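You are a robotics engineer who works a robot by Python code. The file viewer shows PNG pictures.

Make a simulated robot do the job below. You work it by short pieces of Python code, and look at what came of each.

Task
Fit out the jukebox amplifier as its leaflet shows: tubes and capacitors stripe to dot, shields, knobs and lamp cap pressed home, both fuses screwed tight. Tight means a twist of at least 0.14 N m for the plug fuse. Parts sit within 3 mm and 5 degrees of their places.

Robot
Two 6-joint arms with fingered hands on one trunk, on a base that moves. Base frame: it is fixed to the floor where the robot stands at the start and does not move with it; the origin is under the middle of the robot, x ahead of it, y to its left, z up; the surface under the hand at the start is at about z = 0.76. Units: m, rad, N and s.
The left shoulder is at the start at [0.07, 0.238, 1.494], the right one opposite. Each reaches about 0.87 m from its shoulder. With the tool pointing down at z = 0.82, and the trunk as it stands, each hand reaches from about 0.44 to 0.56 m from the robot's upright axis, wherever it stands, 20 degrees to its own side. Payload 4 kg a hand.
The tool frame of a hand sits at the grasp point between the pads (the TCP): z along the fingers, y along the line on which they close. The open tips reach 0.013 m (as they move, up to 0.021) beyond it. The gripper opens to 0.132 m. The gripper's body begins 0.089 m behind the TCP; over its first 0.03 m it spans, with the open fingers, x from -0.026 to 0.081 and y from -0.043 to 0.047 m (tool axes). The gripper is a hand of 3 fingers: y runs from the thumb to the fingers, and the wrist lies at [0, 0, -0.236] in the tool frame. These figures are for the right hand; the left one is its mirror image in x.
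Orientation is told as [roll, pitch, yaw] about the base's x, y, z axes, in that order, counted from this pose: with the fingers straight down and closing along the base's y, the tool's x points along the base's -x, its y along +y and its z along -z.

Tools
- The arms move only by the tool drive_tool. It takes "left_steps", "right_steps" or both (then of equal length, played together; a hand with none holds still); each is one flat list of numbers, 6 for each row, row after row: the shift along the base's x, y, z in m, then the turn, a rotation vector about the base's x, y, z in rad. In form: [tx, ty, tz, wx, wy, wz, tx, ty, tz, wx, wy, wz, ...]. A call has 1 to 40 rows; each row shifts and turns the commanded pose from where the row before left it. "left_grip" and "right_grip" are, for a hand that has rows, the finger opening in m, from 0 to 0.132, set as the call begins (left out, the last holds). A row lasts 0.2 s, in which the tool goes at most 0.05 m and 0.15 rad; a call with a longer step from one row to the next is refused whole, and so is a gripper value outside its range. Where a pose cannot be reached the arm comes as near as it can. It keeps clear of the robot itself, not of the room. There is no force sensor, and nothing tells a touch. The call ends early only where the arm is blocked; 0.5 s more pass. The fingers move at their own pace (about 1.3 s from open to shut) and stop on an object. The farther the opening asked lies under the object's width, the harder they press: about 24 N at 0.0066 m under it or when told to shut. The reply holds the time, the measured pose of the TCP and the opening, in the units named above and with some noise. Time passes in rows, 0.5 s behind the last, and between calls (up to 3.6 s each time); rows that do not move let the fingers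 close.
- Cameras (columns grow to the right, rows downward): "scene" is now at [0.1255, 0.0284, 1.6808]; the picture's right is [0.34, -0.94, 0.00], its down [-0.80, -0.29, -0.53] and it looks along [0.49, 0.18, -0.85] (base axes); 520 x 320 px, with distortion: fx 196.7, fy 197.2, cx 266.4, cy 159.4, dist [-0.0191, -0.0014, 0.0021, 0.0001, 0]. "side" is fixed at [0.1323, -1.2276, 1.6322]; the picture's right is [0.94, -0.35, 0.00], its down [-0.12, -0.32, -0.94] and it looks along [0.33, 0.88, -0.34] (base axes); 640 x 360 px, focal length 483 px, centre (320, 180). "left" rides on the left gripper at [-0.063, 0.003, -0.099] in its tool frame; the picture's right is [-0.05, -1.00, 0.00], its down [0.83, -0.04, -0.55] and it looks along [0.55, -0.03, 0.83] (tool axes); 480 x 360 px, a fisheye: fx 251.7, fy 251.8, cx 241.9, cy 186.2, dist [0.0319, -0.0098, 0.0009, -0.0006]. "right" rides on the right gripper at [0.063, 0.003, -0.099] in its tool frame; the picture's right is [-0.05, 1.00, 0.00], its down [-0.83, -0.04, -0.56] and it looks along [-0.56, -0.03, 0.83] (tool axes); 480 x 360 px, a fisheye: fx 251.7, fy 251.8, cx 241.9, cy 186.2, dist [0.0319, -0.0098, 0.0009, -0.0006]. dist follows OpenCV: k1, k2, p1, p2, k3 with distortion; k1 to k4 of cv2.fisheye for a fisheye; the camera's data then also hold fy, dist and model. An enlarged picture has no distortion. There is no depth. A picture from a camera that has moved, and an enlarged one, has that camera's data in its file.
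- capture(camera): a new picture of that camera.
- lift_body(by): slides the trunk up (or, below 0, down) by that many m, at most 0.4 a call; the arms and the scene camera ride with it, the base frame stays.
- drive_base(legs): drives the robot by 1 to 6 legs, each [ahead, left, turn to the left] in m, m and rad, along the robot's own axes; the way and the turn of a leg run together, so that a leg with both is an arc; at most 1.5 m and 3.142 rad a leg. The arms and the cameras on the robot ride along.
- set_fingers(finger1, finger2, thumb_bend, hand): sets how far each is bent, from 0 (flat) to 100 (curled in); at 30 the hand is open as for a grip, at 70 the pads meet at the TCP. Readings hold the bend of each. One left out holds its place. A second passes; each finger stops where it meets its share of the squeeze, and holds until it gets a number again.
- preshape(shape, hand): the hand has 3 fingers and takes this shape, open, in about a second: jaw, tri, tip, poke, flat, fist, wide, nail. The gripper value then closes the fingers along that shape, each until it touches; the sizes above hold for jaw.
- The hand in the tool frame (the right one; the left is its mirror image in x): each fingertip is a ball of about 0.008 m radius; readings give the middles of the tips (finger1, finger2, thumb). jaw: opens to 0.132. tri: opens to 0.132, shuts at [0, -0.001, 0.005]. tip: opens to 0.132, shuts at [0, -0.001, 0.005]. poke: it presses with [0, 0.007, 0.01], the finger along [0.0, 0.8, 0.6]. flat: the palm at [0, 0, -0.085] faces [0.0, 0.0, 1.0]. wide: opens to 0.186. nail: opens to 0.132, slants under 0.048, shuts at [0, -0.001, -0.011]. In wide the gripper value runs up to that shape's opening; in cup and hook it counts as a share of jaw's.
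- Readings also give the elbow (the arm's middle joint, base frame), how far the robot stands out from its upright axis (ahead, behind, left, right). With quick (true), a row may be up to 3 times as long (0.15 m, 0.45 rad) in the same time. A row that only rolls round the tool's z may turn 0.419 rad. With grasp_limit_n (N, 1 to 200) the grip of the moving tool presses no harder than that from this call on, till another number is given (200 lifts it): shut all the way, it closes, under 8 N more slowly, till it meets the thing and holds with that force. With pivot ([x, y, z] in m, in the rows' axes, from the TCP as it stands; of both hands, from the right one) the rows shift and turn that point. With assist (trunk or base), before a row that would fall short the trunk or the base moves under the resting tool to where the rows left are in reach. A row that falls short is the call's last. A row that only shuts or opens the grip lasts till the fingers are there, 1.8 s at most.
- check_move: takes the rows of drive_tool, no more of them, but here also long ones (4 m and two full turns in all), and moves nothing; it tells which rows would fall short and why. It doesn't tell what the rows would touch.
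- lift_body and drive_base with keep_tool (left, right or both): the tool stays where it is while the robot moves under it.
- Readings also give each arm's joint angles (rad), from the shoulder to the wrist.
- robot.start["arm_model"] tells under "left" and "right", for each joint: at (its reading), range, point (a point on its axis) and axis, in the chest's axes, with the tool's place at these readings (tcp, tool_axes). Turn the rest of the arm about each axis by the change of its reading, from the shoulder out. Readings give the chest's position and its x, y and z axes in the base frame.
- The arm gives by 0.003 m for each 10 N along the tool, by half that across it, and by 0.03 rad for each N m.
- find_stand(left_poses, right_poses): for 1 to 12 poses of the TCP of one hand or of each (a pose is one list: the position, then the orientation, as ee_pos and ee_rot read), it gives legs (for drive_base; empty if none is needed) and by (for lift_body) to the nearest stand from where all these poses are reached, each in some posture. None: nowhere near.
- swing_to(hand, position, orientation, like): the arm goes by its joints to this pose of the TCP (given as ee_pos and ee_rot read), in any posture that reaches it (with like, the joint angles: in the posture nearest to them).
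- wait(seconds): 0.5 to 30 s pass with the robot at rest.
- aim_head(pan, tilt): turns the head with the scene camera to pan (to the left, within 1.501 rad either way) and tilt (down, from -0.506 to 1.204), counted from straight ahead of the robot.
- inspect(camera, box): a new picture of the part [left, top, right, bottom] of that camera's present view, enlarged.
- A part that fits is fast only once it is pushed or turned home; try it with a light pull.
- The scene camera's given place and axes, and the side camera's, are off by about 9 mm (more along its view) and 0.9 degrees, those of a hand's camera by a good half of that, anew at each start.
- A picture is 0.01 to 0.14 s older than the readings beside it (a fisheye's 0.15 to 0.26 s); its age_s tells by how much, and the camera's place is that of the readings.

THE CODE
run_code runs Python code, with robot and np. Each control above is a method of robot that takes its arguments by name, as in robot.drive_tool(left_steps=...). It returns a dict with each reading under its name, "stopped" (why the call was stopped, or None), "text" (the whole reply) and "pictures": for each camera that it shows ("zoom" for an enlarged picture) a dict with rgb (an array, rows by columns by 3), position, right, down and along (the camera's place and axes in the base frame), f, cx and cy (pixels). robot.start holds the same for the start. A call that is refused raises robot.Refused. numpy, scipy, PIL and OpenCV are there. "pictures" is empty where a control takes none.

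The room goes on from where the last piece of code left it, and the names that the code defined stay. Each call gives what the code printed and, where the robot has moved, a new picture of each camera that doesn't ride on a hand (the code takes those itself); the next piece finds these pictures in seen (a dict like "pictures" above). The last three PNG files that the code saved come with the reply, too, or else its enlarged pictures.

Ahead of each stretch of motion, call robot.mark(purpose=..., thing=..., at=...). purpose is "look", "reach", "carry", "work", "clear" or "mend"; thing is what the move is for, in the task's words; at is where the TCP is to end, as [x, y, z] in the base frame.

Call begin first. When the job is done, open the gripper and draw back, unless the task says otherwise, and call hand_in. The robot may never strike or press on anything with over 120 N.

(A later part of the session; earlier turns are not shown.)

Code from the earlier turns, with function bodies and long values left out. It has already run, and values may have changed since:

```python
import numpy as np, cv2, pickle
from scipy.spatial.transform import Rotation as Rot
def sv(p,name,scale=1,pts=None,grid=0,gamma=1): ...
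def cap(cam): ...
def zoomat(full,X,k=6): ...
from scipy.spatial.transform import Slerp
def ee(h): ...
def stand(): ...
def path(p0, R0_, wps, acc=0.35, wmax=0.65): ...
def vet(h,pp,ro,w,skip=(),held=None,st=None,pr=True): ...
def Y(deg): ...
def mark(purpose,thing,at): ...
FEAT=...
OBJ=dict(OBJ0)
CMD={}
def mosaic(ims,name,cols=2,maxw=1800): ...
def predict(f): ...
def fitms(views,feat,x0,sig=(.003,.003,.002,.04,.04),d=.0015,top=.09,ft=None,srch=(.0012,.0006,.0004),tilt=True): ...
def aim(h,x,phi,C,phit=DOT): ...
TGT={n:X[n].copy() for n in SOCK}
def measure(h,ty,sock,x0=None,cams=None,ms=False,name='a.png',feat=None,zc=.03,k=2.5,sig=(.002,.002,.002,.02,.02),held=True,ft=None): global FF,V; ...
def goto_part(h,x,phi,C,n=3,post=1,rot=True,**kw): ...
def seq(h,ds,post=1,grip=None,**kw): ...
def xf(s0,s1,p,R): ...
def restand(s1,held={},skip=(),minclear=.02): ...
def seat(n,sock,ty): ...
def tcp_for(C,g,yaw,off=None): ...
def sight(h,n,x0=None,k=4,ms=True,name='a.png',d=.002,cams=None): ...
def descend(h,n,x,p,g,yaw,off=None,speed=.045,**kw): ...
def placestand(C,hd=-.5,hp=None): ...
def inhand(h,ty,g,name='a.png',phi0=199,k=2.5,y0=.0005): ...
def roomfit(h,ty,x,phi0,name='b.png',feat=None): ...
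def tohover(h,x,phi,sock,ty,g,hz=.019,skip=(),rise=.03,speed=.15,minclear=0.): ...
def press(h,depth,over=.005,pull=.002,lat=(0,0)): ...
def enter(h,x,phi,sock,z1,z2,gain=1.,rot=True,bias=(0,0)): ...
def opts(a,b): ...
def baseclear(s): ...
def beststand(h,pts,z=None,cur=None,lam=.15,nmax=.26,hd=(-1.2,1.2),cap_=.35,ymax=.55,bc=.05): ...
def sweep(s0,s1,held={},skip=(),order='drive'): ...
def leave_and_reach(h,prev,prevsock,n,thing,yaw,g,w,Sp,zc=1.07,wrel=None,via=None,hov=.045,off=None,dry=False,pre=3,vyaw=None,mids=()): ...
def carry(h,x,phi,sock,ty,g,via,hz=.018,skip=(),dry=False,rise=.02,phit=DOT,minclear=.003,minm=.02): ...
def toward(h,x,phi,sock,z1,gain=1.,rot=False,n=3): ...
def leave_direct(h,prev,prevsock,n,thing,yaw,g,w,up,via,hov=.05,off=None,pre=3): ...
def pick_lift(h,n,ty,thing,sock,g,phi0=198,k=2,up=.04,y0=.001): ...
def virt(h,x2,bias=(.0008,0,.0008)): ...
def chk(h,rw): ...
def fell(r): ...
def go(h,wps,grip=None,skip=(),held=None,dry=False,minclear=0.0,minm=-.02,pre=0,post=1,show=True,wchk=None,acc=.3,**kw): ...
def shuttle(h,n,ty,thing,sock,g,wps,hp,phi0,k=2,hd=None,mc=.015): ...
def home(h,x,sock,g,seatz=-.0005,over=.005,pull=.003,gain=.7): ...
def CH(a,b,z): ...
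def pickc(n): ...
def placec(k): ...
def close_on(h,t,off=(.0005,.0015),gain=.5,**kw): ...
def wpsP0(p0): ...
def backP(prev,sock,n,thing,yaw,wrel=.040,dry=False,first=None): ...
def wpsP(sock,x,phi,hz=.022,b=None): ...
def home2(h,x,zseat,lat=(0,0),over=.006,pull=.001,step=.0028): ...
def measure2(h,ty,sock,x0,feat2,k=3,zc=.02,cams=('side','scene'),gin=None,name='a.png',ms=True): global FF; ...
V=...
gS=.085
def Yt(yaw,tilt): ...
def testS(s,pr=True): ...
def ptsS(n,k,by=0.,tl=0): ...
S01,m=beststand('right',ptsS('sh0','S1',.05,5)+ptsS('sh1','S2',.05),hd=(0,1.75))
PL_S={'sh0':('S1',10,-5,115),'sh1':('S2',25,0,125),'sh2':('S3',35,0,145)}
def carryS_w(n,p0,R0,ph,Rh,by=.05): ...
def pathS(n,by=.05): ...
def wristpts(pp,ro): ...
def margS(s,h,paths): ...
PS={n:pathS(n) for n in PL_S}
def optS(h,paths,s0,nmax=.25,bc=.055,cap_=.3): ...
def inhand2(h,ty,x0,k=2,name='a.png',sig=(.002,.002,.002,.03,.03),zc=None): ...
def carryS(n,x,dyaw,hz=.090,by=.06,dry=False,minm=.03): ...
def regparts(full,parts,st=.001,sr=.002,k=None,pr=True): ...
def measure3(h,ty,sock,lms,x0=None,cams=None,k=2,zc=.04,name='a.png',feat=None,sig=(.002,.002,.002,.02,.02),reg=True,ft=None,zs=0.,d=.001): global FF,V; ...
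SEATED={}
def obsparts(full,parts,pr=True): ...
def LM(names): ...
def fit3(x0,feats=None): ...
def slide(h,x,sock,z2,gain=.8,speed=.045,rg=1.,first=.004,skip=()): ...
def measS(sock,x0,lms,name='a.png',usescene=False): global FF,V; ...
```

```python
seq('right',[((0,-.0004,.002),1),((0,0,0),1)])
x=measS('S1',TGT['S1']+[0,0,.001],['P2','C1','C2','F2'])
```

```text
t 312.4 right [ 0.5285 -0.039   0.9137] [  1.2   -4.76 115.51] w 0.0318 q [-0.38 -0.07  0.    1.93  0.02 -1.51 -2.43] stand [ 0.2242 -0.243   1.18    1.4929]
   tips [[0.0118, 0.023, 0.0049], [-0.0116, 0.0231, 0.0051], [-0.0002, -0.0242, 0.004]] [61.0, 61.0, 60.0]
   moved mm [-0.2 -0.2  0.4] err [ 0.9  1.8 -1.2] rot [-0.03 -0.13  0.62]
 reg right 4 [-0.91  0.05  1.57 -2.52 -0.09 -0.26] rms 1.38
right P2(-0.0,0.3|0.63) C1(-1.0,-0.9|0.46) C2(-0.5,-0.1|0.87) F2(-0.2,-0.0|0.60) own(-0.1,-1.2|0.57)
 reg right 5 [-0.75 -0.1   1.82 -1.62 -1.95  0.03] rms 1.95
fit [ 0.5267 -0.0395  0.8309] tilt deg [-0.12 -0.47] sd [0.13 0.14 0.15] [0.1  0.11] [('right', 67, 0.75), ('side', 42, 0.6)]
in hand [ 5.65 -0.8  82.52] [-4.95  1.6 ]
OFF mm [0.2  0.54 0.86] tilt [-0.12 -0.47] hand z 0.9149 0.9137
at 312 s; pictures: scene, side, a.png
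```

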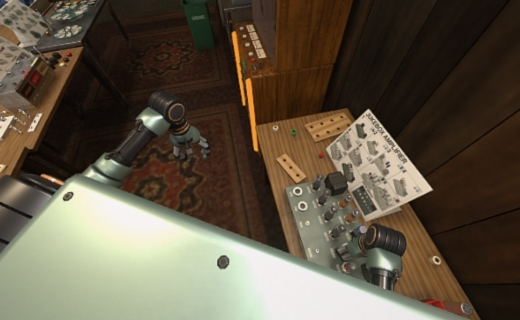

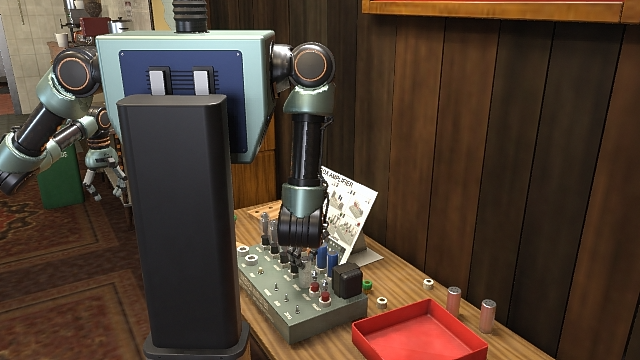

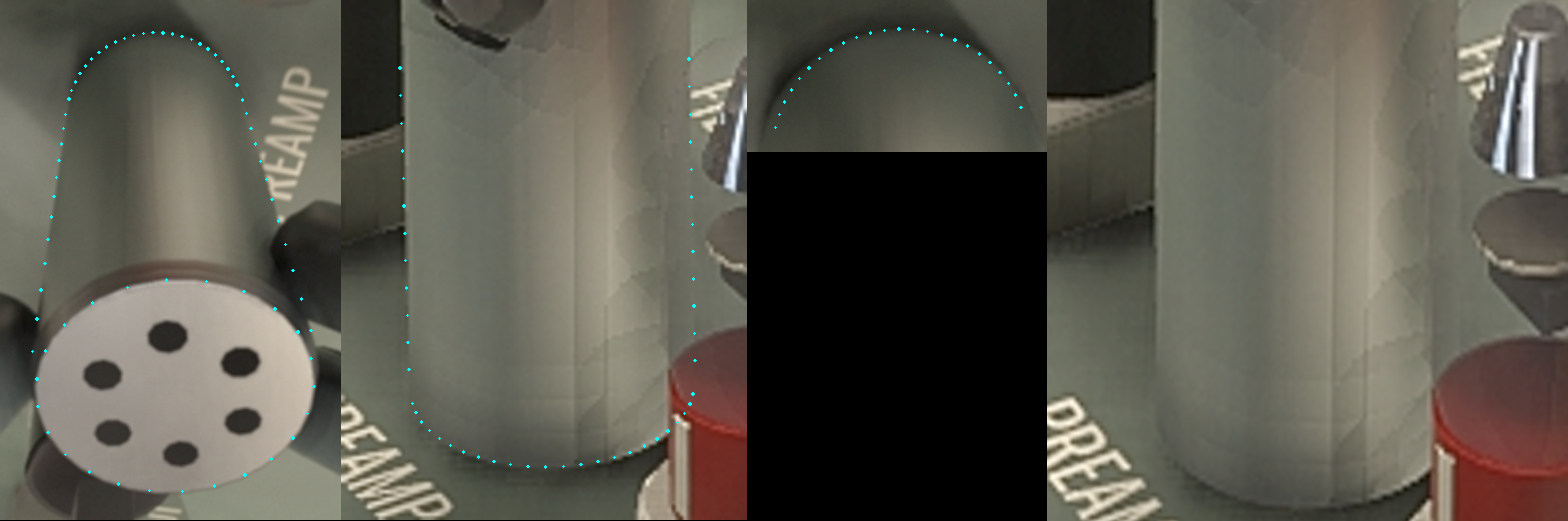

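```python
def seatS(n,k,x):
    OBJ.pop(n,None);OBJ['i'+k]=('S',TGT[k].copy());SEATED[k]=TGT[k]+[0,0,.0006]
seatS('sh0','S1',x)
def backS(k,n,thing,yaw,dry=False,wrel=.048,by=.05,zm=.985):
    p0,R0=CMD['right'];pg=tcp_for(OBJ[n][1],gS,yaw,off=(0,.0018));sl=Slerp([0,1],Rot.from_matrix([R0,Y(yaw)]));d=(pg-p0)[:2]
    w=[(p0+[0,0,.025],None,.09),(p0+[.004,0,.062],None,.15,.02),(np.r_[p0[:2]+.4*d+[0,by],zm],sl(.45).as_matrix(),.2,.05),(pg+[-.03,.01,.065],Y(yaw),.18,.03),(pg+[0,0,.033],None,.1)]
    if not dry: mark('reach',thing,pg)
    return go('right',w,grip=wrel,pre=3,post=2,skip=('i'+k,'iP'+k[1]),dry=dry,minclear=.005,minm=.03)
backS('S1','sh1','second shield',25,dry=True)
backS('S1','sh1','second shield',25)
x,p,R,f=sight('right','sh1',k=2.5)
```

```text
rows 20 margins [0.59 0.11 0.38 1.7  0.29 0.58] clear 18.6 mm sh1 row 20
rows 20 margins [0.59 0.11 0.38 1.7  0.29 0.58] clear 18.6 mm sh1 row 20
t 319.0 right [ 0.9117 -0.2441  0.8787] [-0.11 -0.17 25.32] w 0.0475 q [-0.3   0.92  0.    1.06  1.13 -0.99 -1.31] stand [ 0.2242 -0.243   1.18    1.4931]
   tips [[0.0118, 0.0321, 0.0055], [-0.012, 0.0323, 0.0048], [0.0, -0.0331, 0.0039]] [56.0, 56.0, 56.0]
   err mm [-1.   2.3  1.2] rot deg [-0.03 -0.2   0.32]
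fit [ 0.9116 -0.2438  0.7598] tilt deg [-0.01  0.06] sd [0.08 0.07 0.17] [0.05 0.05] [('right', 67, 0.88)]
part in tool [  0.99   1.15 118.03] tool [ 0.9126 -0.2449  0.8778] cmd [ 0.9127 -0.2464  0.8775]
at 319 s; pictures: scene, side, a.png
```

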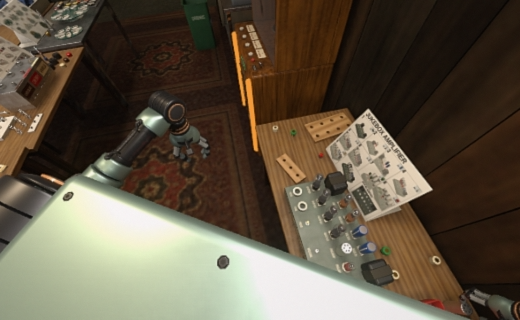

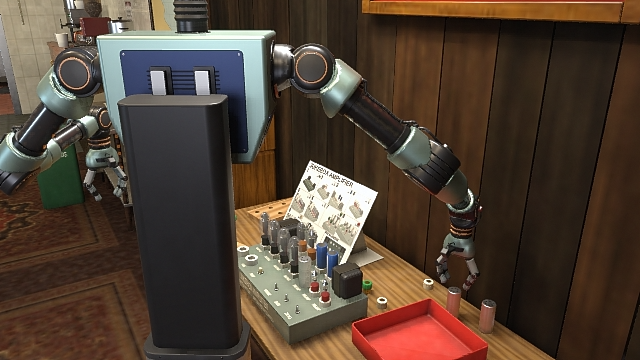

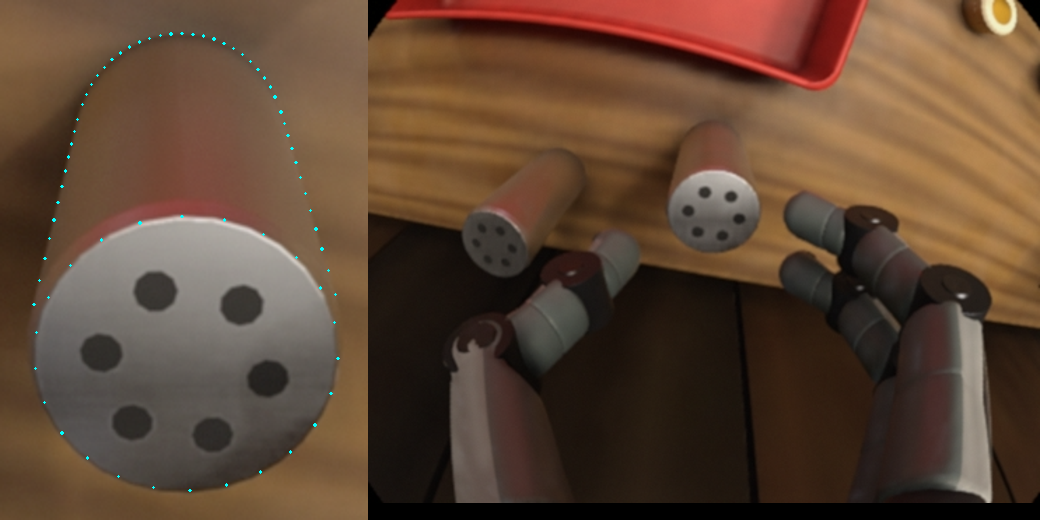

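```python
descend('right','sh1',x,(p+CMD['right'][0])/2,gS-.001,25,off=(.0003,.0022),speed=.05)
x,p,R,f=sight('right','sh1',x,k=2,name='b.png');t=R.T@(x[:3]-p)
assert abs(t[0])<.0025 and abs(t[1]-.002)<.0025
seq('right',[((0,0,0),5)],post=0,grip=0.0)
mark('carry','second shield',TGT['S2']+[0,0,gS])
x=inhand2('right','S',np.r_[x[:3]+[0,0,.001],0,0])
carryS('sh1',x,100,dry=True)
```

```text
rows 5 margins [0.88 0.44 0.32 1.74 0.67 1.53] clear 29.6 mm sh2 row 5
t 320.5 right [ 0.9128 -0.2461  0.8425] [ 0.   -0.17 25.32] w 0.0475 q [-0.16  0.81  0.    0.86  1.05 -0.96 -1.44] stand [ 0.2242 -0.243   1.18    1.4931]
   tips [[0.0118, 0.0321, 0.0055], [-0.012, 0.0323, 0.0048], [0.0, -0.0331, 0.0039]] [56.0, 56.0, 56.0]
   err mm [-0.1  0.3 -1.1] rot deg [ 0.07 -0.16  0.32]
fit [ 0.913  -0.2467  0.7594] tilt deg [-0.01 -0.04] sd [0.09 0.08 0.18] [0.05 0.05] [('right', 63, 0.84)]
part in tool [ 0.49  0.18 81.86] tool [ 0.9132 -0.2469  0.8413] cmd [ 0.9129 -0.2464  0.8436] 
t 322.8 right [ 0.9124 -0.2456  0.8425] [-0.11 -0.17 25.32] w 0.0305 q [-0.16  0.81  0.    0.86  1.05 -0.96 -1.44] stand [ 0.2242 -0.243   1.18    1.4931]
   tips [[0.0118, 0.0251, 0.0046], [-0.0121, 0.0219, 0.0049], [-0.0001, -0.0228, 0.0034]] [61.0, 62.0, 61.0]
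   moved mm [-0.4  0.5  0. ] err [-0.5  0.8 -1.1] rot [-0.03 -0.2   0.32]
fit [ 0.9131 -0.2464  0.7588] tilt deg [-0.65 -0.71] sd [0.12 0.11 0.25] [0.1  0.09] [('right', 62, 0.94)]
in hand [ 0.14 -0.06 82.39] [0.13 0.92]
rows 23 margins [0.58 0.16 0.18 1.64 0.11 0.42] clear 21.6 mm iS1 row 23
at 323 s; pictures: scene, side, b.png, a.png
```

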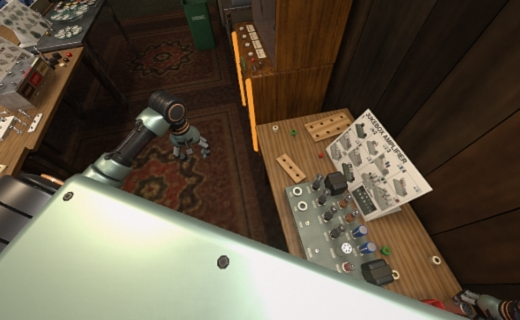

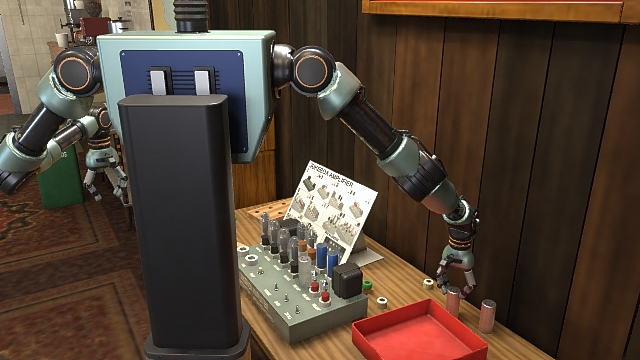

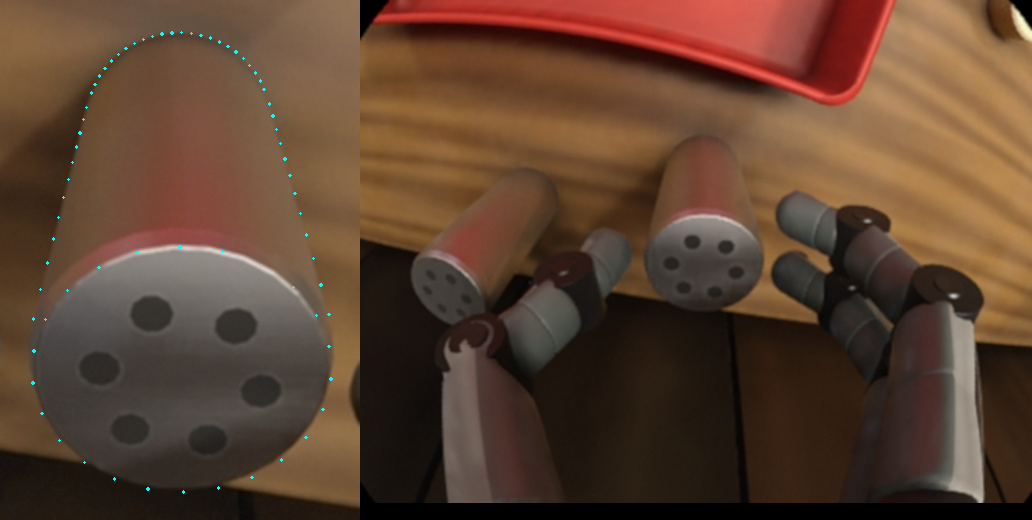

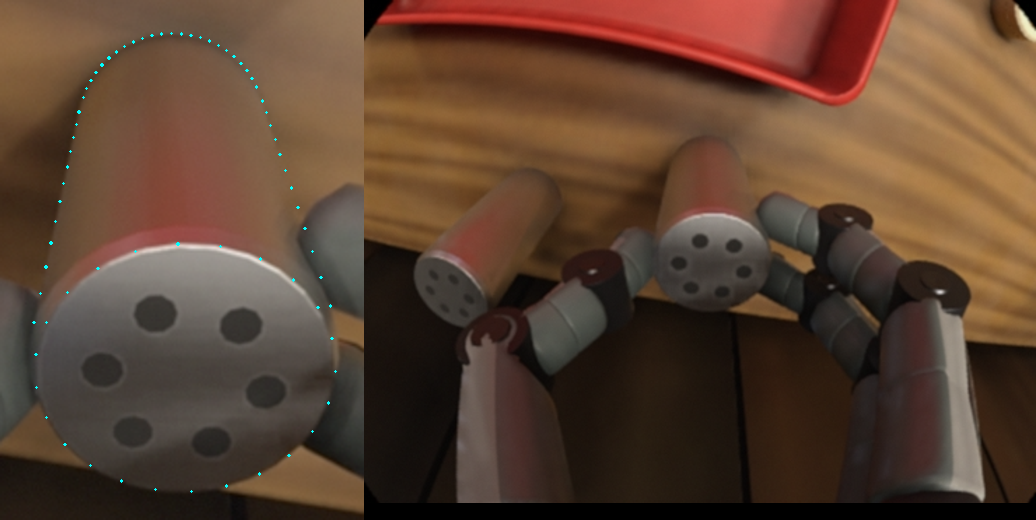

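```python
def carryS(n,x,dyaw,hz=.090,by=.06,dry=False,minm=.03,pre=0):
    k=PL_S[n][0];p0,R0=CMD['right'];xv=virt('right',x,bias=(0,0,0));ph,Rh=aim('right',xv,0.,TGT[k]+[0,0,hz],dyaw)
    sl=Slerp([0,1],Rot.from_matrix([R0,Rh]));d=(ph-p0)[:2]
    w=[(p0+[0,0,.015],None,.05),(p0+[-.02,.01,.09],None,.15,.03),(np.r_[p0[:2]+.35*d+[0,by],.98],sl(.3).as_matrix(),.2,.05),(np.r_[p0[:2]+.62*d+[0,by*.85],1.038],sl(.7).as_matrix(),.2,.035),(ph+[.012,.003,.024],Rh,.17,.015),(ph,None,.05)]
    return go('right',w,skip=(n,'table','iP'+k[1],'sP'+k[1]),held=('S',gS-.01),pre=pre,post=2,dry=dry,minclear=.008,minm=minm)
carryS('sh1',x,100,pre=2)
FF={c:cap(c) for c in('right','side','scene')};xp=predict(FF['right']);print(xp)
x=measS('S2',xp,['P3','S1','C1','C2','K2','K3'])
mosaic([sv(FF['right'],None,1.5),sv(zoomat(FF['side'],TGT['S2']+[0,0,.07],4),None,1.3)],'b.png',2)
```

```text
rows 23 margins [0.56 0.16 0.18 1.62 0.11 0.42] clear 20.6 mm iS1 row 23
t 329.2 right [ 0.5372 -0.094   1.0008] [  0.86   0.34 125.48] w 0.0304 q [-0.49 -0.03  0.    2.28 -0.02 -1.81 -2.59] stand [ 0.2242 -0.243   1.18    1.4937]
   tips [[0.0118, 0.0251, 0.0046], [-0.0115, 0.0212, 0.0049], [-0.0002, -0.0226, 0.0032]] [61.0, 62.0, 61.0]
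   err mm [-0.6  0.9 -1.6] rot deg [ 0.04 -0.01  0.48]
[ 0.5384 -0.095   0.9184 -0.0037 -0.0016]
 reg right 6 [ -2.68  -1.03   1.06  -0.67 -11.73   2.73] rms 1.36
right P3(1.1,-0.0|0.60) S1(-1.4,0.6|0.11) C1(-0.2,-0.6|0.86) C2(0.1,-0.1|0.54) K2(-0.3,0.2|0.53) K3(1.3,-0.1|0.69) own(0.4,0.3|0.80)
 reg right 6 [-2.6  -0.83  1.67 -1.98 -8.78 -0.46] rms 1.98
fit [ 0.5377 -0.0952  0.9188] tilt deg [ 0.34 -1.02] sd [0.1  0.1  0.18] [0.09 0.09] [('right', 66, 0.95), ('side', 39, 0.23)]
in hand [-0.48 -0.94 83.26] [0.43 1.65]
OFF mm [ 0.59  0.96 88.79] tilt [ 0.34 -1.02] hand z 1.0024 1.0008
at 329 s; pictures: scene, side, a.png, b.png
```

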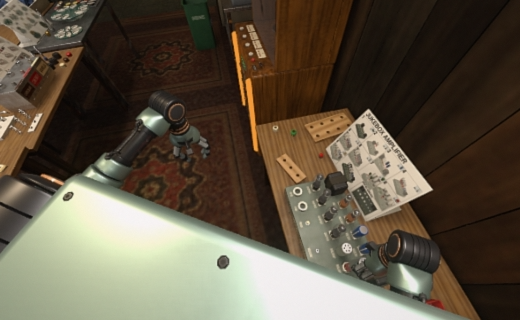

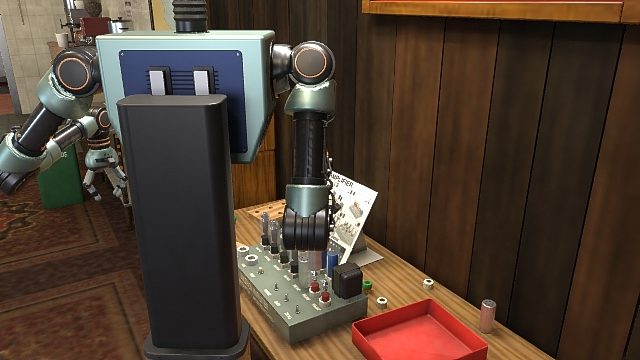

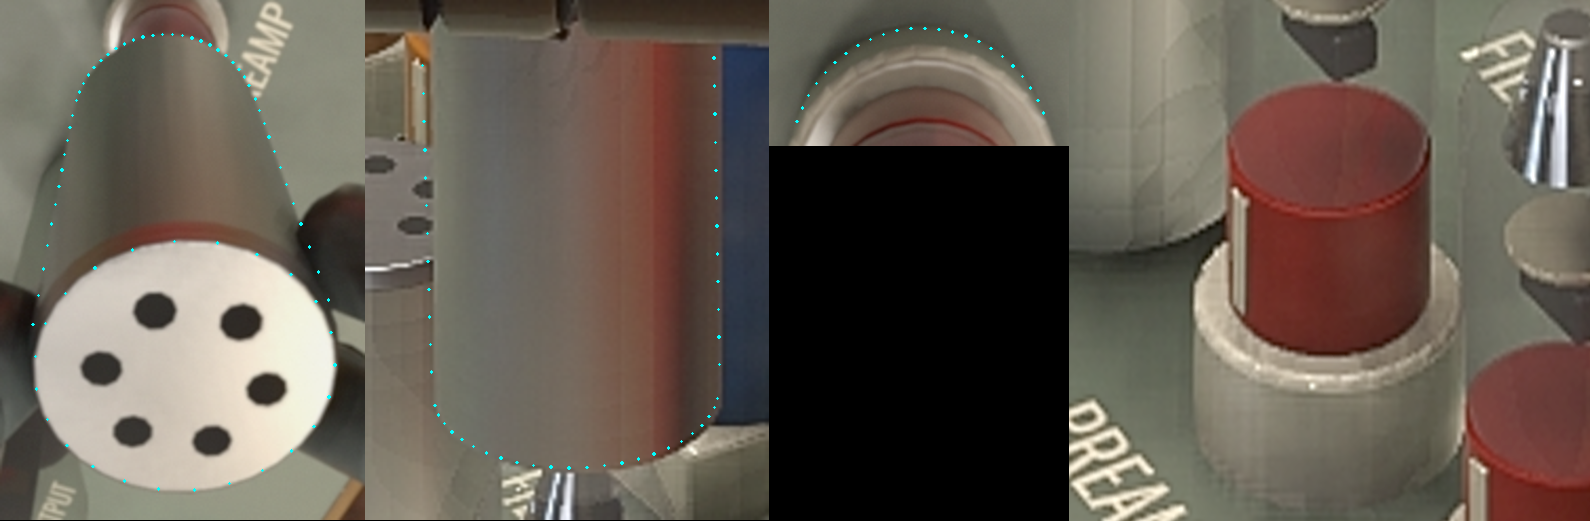

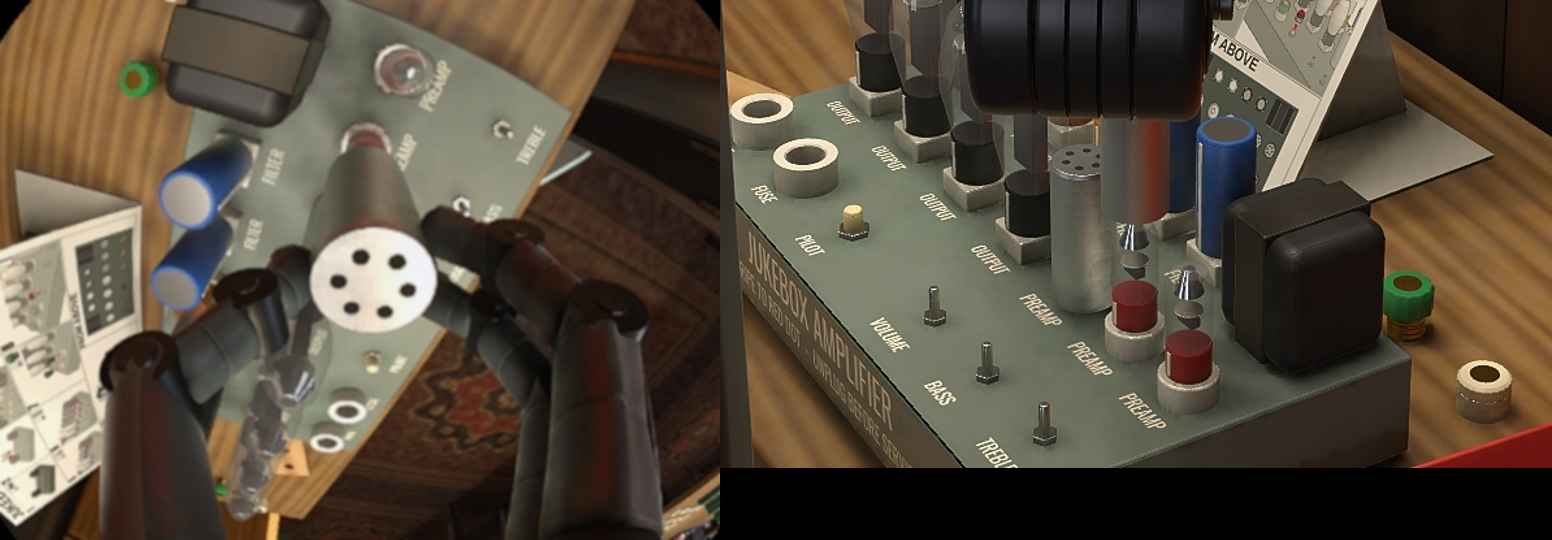

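```python
low=[FEAT['S'][0],('s',.004,.045,.019,.019)]
xs_,_=fitms([V[1]],low,np.r_[xp[:3],0,0],sig=(.002,.002,.0007,.01,.01),d=.001);print((xs_[:3]-TGT['S2'])*1000)
x=np.r_[TGT['S2']+[.0012,.0009,.0886],0,0]
slide('right',x,'S2',.020)
x=measS('S2',TGT['S2']+[0,0,.022],['P3','C1','C2','F2','L'])
```

```text
fit [ 0.5378 -0.0959  0.9182] tilt deg [-0.08  0.01] sd [0.35 0.94 0.6 ] [0.52 0.33] [('side', 47, 0.91)]
[ 0.6985  0.2094 88.1704]
t 331.1 right [ 0.5348 -0.0934  0.9355] [  0.86   0.34 125.48] w 0.0304 q [-0.5  -0.04  0.    2.08 -0.03 -1.59 -2.59] stand [ 0.2242 -0.243   1.18    1.4937]
   tips [[0.0118, 0.0251, 0.0046], [-0.0115, 0.0212, 0.0049], [-0.0002, -0.0226, 0.0032]] [61.0, 62.0, 61.0]
   moved mm [ -2.4   0.6 -65.3] err [-2.   2.2  1.7] rot [ 0.04 -0.01  0.48]
 reg right 5 [-0.15 -1.4   2.06  0.36 -1.41  2.09] rms 1.56
right P3(0.2,0.0|0.60) C1(-0.4,-1.6|0.36) C2(-0.0,-1.0|0.98) F2(0.3,0.2|0.51) L(0.2,-0.2|0.70) own(-0.4,0.5|0.88)
 reg right 5 [-0.25 -1.09  2.66 -1.26 -2.18  2.9 ] rms 1.30
fit [ 0.5346 -0.0963  0.8516] tilt deg [-0.15  1.15] sd [0.16 0.18 0.19] [0.15 0.16] [('right', 35, 0.66), ('side', 24, 0.54)]
in hand [ 0.31 -0.45 84.11] [ 1.07 -0.22]
OFF mm [-2.58 -0.19 21.57] tilt [-0.15  1.15] hand z 0.9338 0.9355
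at 331 s; pictures: scene, side, a.png
```

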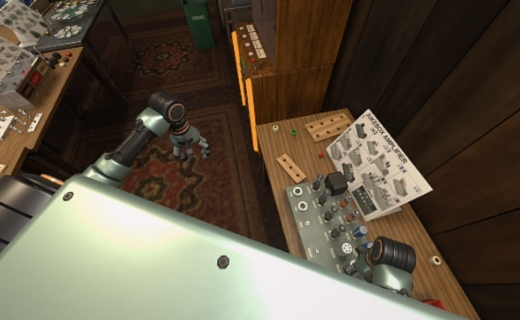

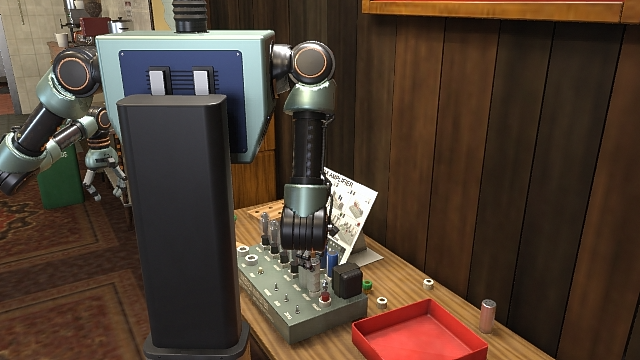

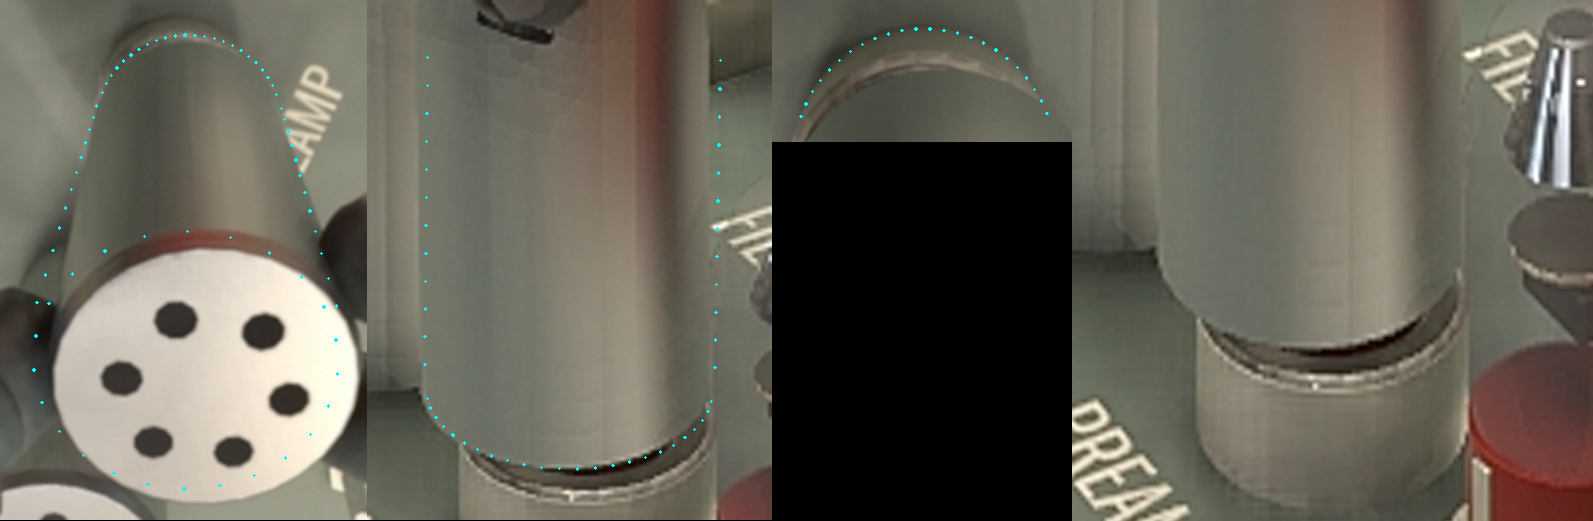

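```python
x=measS('S2',TGT['S2']+[-.0024,.0005,.0215],['P3','C1','C2','F2','L'])
```

```text
reg right 5 [-0.14 -1.45  2.03  0.68 -1.39  2.01] rms 1.55
right P3(0.2,0.0|0.61) C1(-0.4,-1.6|0.39) C2(0.0,-1.0|0.99) F2(-0.1,-0.5|0.49) L(0.2,-0.1|0.69) own(-0.4,0.6|0.87)
 reg right 5 [-0.27 -1.35  2.48 -0.13 -1.91  1.49] rms 1.45
fit [ 0.5345 -0.0955  0.8516] tilt deg [ 0.24 -0.73] sd [0.09 0.16 0.15] [0.11 0.1 ] [('right', 58, 0.67), ('side', 47, 0.83)]
in hand [-0.4  -0.86 83.96] [0.24 1.51]
OFF mm [-2.65  0.61 21.6 ] tilt [ 0.24 -0.73] hand z 0.9338 0.9355
at 331 s; pictures: a.png
```

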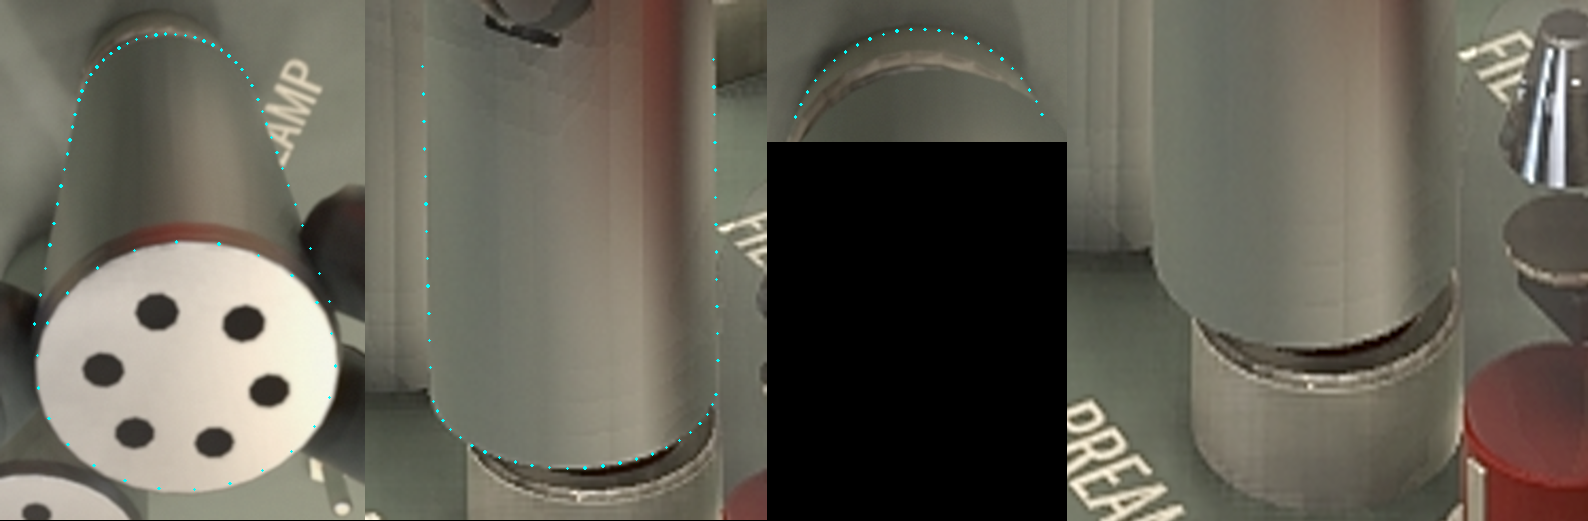

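```python
seq('right',[((.0017,-.0004,-.0015),2)])
xe=x+np.r_[ee('right')[0]-[.5348,-.0934,.9355],0,0]
x=measS('S2',xe,['P3','C1','C2','F2','L'])
```

```text
t 331.8 right [ 0.5372 -0.096   0.9318] [  0.86   0.34 125.48] w 0.0304 q [-0.5  -0.02  0.    2.08 -0.02 -1.59 -2.59] stand [ 0.2242 -0.243   1.18    1.4937]
   tips [[0.0118, 0.0251, 0.0046], [-0.0115, 0.0212, 0.0049], [-0.0002, -0.0226, 0.0032]] [61.0, 62.0, 61.0]
   moved mm [ 2.4 -2.6 -3.7] err [-1.3  0.  -0.5] rot [ 0.04 -0.01  0.48]
 reg right 4 [0.04 0.03 1.06 2.66 0.82 0.54] rms 1.09
right P3(0.3,-0.1|0.59) C1(1.3,-0.5|0.21) C2(0.2,-1.7|0.88) F2(0.2,0.5|0.47) L(0.2,-0.4|0.71) own(-0.4,0.3|0.82)
 reg right 5 [-0.51  0.67  2.1   0.07 -1.99  1.37] rms 1.41
fit [ 0.5365 -0.098   0.8479] tilt deg [-0.07 -0.5 ] sd [0.1  0.17 0.19] [0.12 0.12] [('right', 47, 0.77), ('side', 37, 0.7)]
in hand [ 1.37 -0.18 85.77] [0.12 1.24]
OFF mm [-0.62 -1.85 17.93] tilt [-0.07 -0.5 ] hand z 0.9323 0.9318
at 332 s; pictures: scene, side, a.png
```

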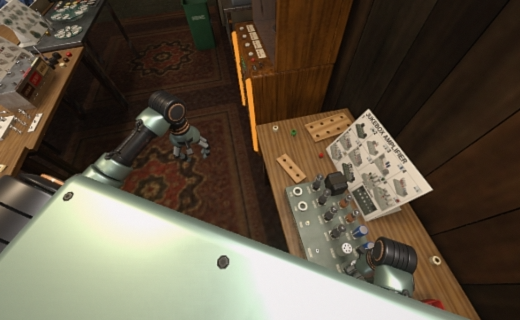

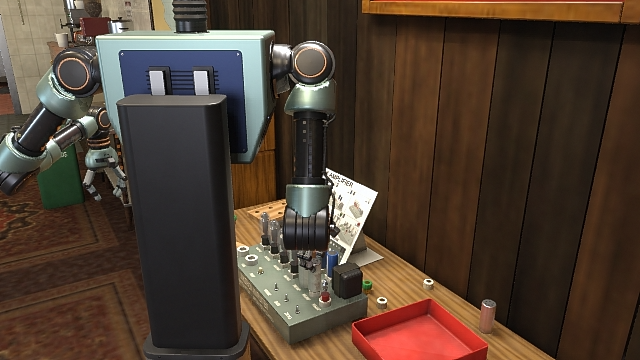

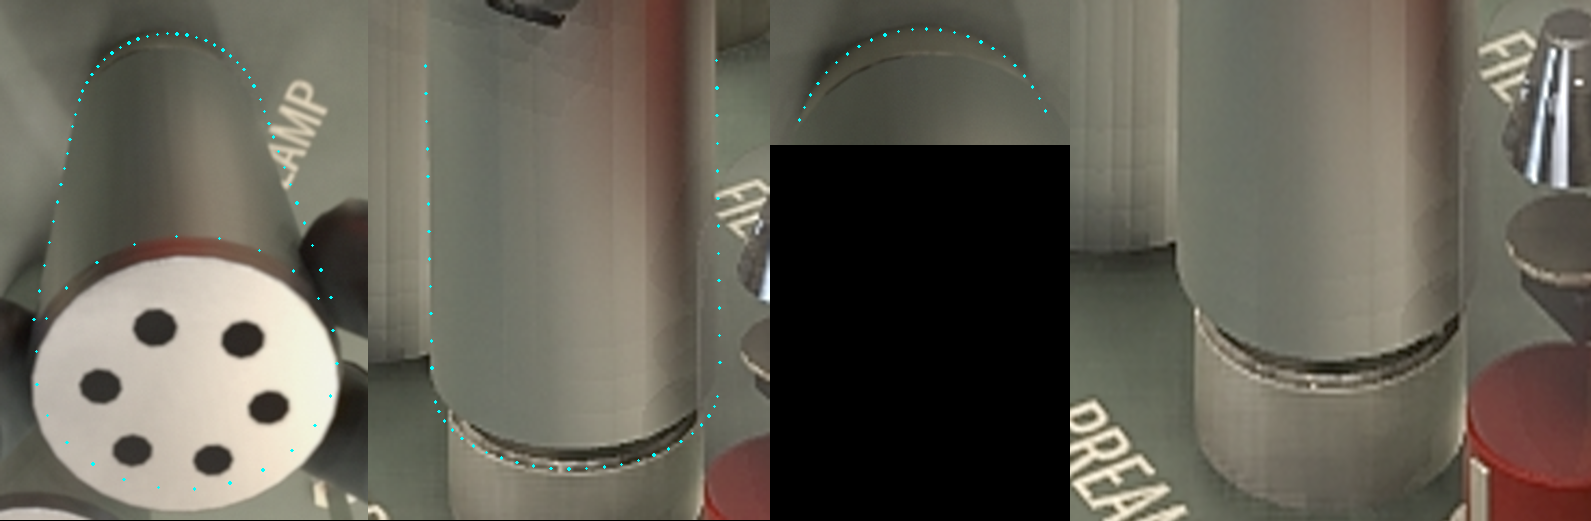

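```python
x=measS('S2',np.r_[TGT['S2']+[-.0005,.0002,.0198],x[3:]],['P3','C1','C2','F2','L'])
```

```text
reg right 3 [0.04 0.08 1.09 2.28 0.88 0.22] rms 1.24
right P3(0.3,-0.1|0.58) C1(1.3,-0.5|0.20) C2(0.2,-1.8|0.88) F2(0.2,-0.7|0.47) L(0.4,-0.3|0.71) own(-0.3,0.3|0.82)
 reg right 5 [-0.51  0.3   1.88  1.74 -1.73  0.27] rms 1.39
fit [ 0.5366 -0.0972  0.8507] tilt deg [-0.11 -0.84] sd [0.11 0.17 0.15] [0.11 0.1 ] [('right', 59, 0.8), ('side', 40, 0.62)]
in hand [ 0.75 -0.65 82.9 ] [-0.2   1.46]
OFF mm [-0.58 -1.06 20.65] tilt [-0.11 -0.84] hand z 0.9323 0.9318
at 332 s; pictures: a.png
```

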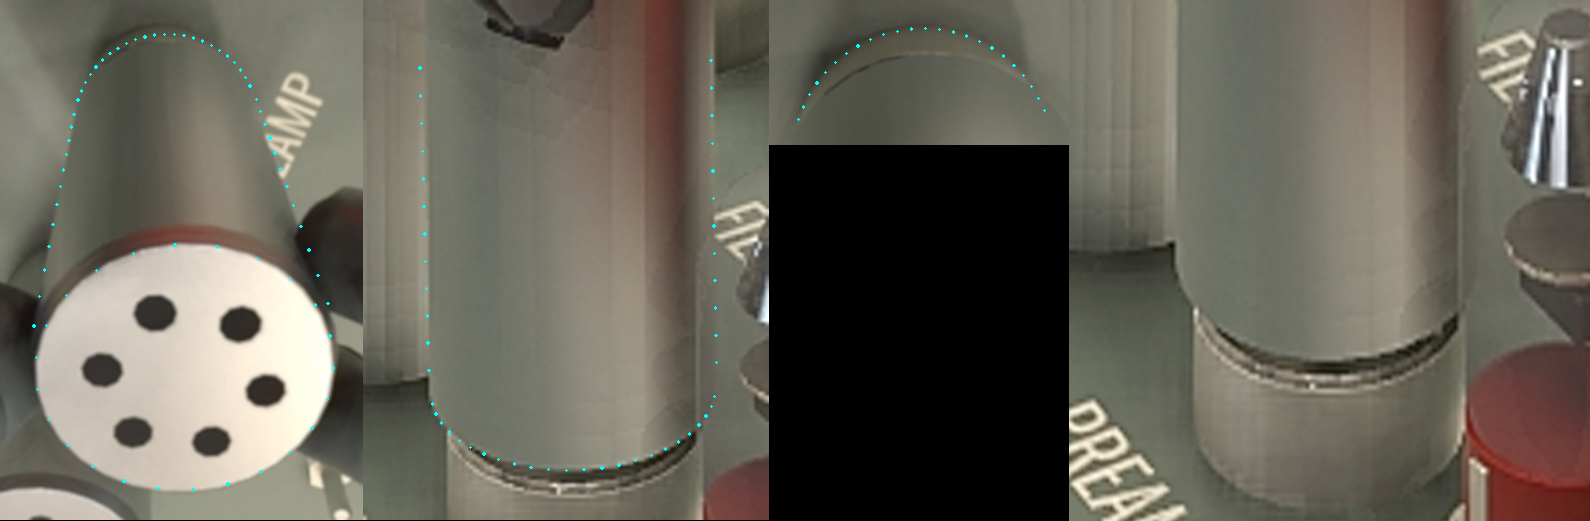

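```python
seq('right',[((.0003,.0005,-.002),1),((0,0,-.006),3)])
x=measS('S2',np.r_[TGT['S2']+[0,0,.0125],x[3:]],['P3','C1','C2','F2','L'])
```

```text
t 332.9 right [ 0.5379 -0.0945  0.925 ] [  0.86   0.34 125.48] w 0.0304 q [-0.5  -0.02  0.    2.04 -0.01 -1.56 -2.58] stand [ 0.2242 -0.243   1.18    1.4937]
   tips [[0.0118, 0.0251, 0.0046], [-0.0115, 0.0212, 0.0049], [-0.0002, -0.0226, 0.0032]] [61.0, 62.0, 61.0]
   moved mm [ 0.7  1.5 -6.8] err [-0.9  1.   0.7] rot [ 0.04 -0.01  0.48]
 reg right 5 [-0.15 -1.31  1.8   1.55 -0.3   2.32] rms 1.05
right P3(1.0,-0.1|0.58) C1(0.1,-1.5|0.36) C2(0.6,-1.2|0.97) F2(-0.1,-0.5|0.50) L(0.2,-0.1|0.69) own(-0.1,-0.0|0.44)
 reg right 5 [-1.08 -0.99  2.18  0.7  -2.18  0.51] rms 1.33
fit [ 0.5378 -0.0959  0.8411] tilt deg [ 0.18 -0.6 ] sd [0.09 0.12 0.15] [0.1 0.1] [('right', 62, 0.76), ('side', 42, 0.76)]
in hand [-0.51 -0.67 84.14] [0.23 1.33]
OFF mm [ 0.66  0.2  11.15] tilt [ 0.18 -0.6 ] hand z 0.9243 0.925
at 333 s; pictures: scene, side, a.png
```

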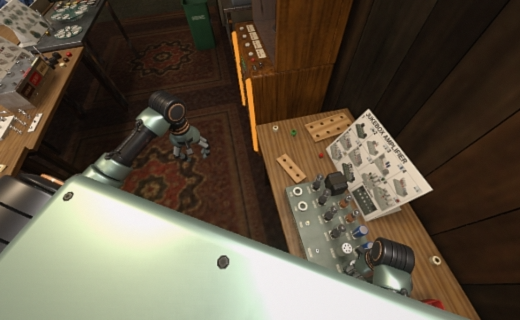

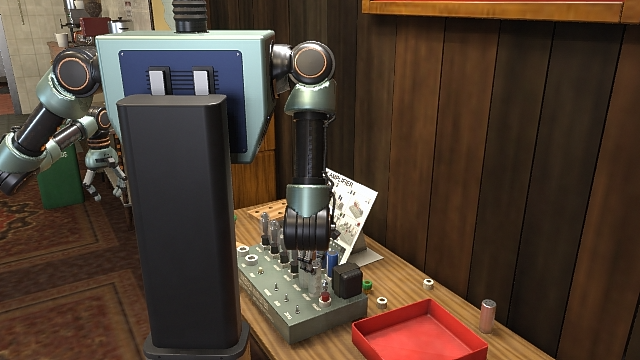

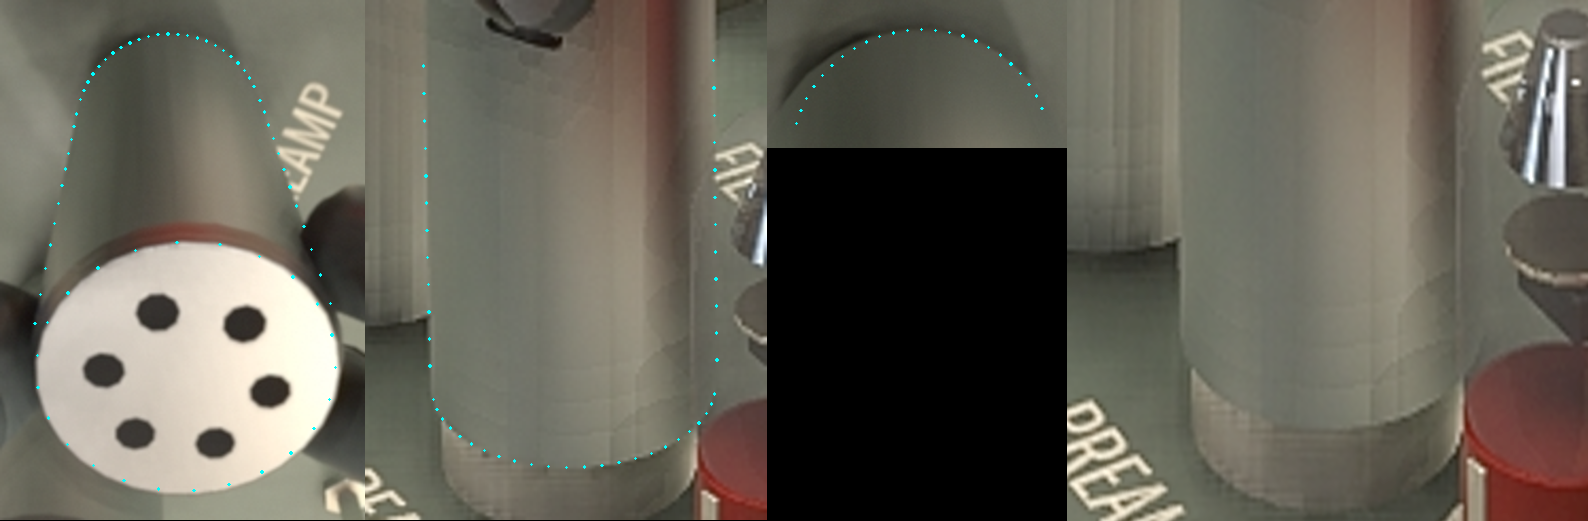

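```python
mark('work','second shield',TGT['S2']+[0,0,.083])
seq('right',[((0,0,-.0186),6),((0,0,0),2),((0,0,.0102),3)])
x=measS('S2',np.r_[TGT['S2']+[0,0,.0007],0,0],['P3','C1','C2','F2','L'])
```

```text
t 335.4 right [ 0.5378 -0.0938  0.9126] [  1.09   0.4  125.36] w 0.0305 q [-0.49 -0.01  0.    2.   -0.   -1.54 -2.58] stand [ 0.2241 -0.243   1.18    1.4926]
   tips [[0.0118, 0.0251, 0.0046], [-0.0111, 0.0221, 0.0046], [-0.0002, -0.0226, 0.0032]] [61.0, 62.0, 61.0]
   moved mm [ -0.1   0.7 -12.4] err [-1.   1.7 -3.3] rot [-0.14  0.14  0.36]
 reg right 6 [-0.41 -0.97  0.37 -0.63 -3.66  1.57] rms 1.60
right P3(-1.1,0.3|0.56) C1(-0.2,-0.4|0.48) C2(0.3,0.3|0.95) F2(-0.2,0.1|0.59) L(-0.1,0.7|0.72) own(1.6,-0.1|0.53)
 reg right 6 [-0.49 -0.98  0.42 -1.67 -2.87  1.2 ] rms 2.62
fit [ 0.5373 -0.0964  0.8309] tilt deg [-0.57 -0.24] sd [0.11 0.14 0.13] [0.09 0.1 ] [('right', 58, 0.88), ('side', 36, 0.78)]
in hand [ 0.32  0.05 83.  ] [-0.05  1.05]
OFF mm [ 0.2  -0.24  0.93] tilt [-0.57 -0.24] hand z 0.9159 0.9126
at 335 s; pictures: scene, side, a.png
```

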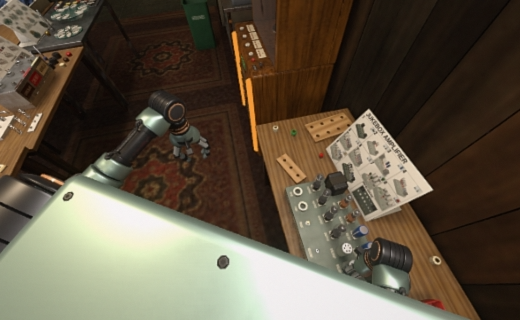

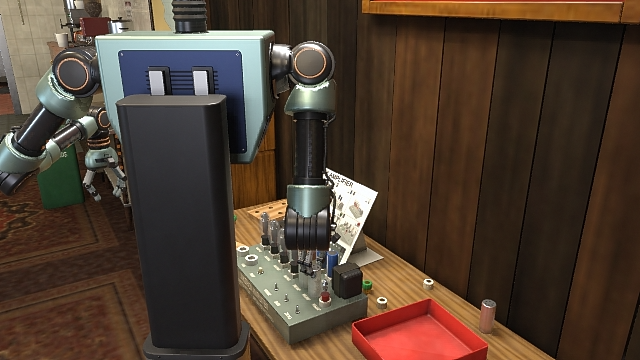

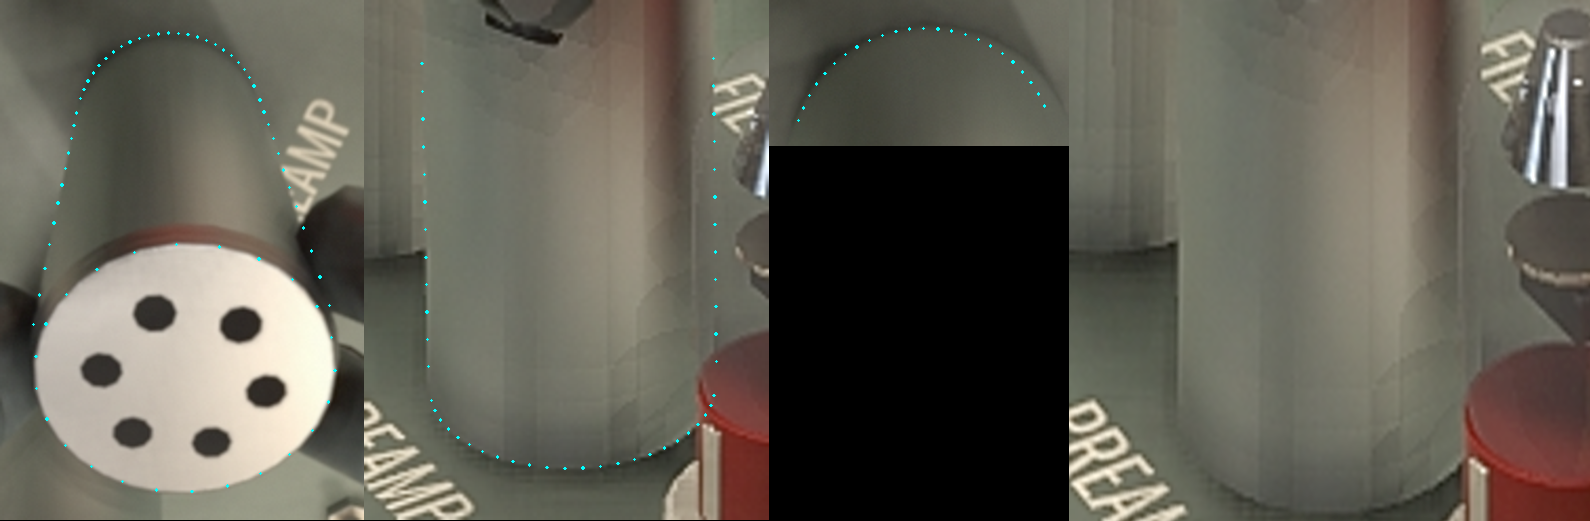

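```python
seatS('sh1','S2',x)
SB=np.array([.245,-.339,1.241,1.494])
p0,R0=CMD['right'];pg=tcp_for(OBJ['sh2'][1],gS,35,off=(0,.0018))
stg=np.array([.70,-.12,.985])
w1=[(p0+[0,0,.025],None,.09),(p0+[.004,0,.062],None,.15,.02),(stg,Y(85),.2)]
pp,ro=go('right',w1,grip=.048,skip=('iS2','iP2'),dry=True)
sv2=CMD['right'];CMD['right']=(pp[-1],ro[-1].as_matrix());c=sweep(stand(),SB);p1,R1=xf(stand(),SB,*CMD['right']);CMD['right']=sv2
w2=[(pg+[-.04,.02,.065],Y(35),.18,.03),(pg+[0,0,.033],None,.1)]
pp,ro=path(p1,R1,w2);m,c2=vet('right',pp,ro,.048,st=SB);assert c>.03 and m>.05 and c2>.01
mark('clear','second shield',stg);go('right',w1,grip=.048,pre=3,post=0,skip=('iS2','iP2'),show=False)
mark('reach','third shield',pg);restand(SB,minclear=.03)
print(margS(stand(),'right',[PS['sh2']]))
go('right',w2,post=2,minclear=.01,minm=.03)
x,p,R,f=sight('right','sh2',k=2.5)
```

```text
rows 17 margins [ 0.65  0.17  0.31  2.14  0.27 -0.11] clear 18.2 mm tr2 row 0
CHECK: right hand would fall short: row 10, 11, 12, 13, 14, 15, 16 (row 10: joint 6 at its end (1 is at the shoulder); short by 0.012 m and 0.14 rad; another posture of the arm reaches the last pose; with assist the robot looks for a place from which the rows are in reach)
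  base clear 62 mm
  sweep left 307 mm table
  sweep right 66 mm tr2
rows 13 margins [0.52 0.22 0.31 1.65 0.58 0.14] clear -1.3 mm wall row 13
Traceback (most recent call last):
  File "code187", line 9, in <module>
    pp,ro=path(p1,R1,w2);m,c2=vet('right',pp,ro,.048,st=SB);assert c>.03 and m>.05 and c2>.01
                                                                   ^^^^^^^^^^^^^^^^^^^^^^^^^^
AssertionError
at 335 s; pictures: scene, side
```

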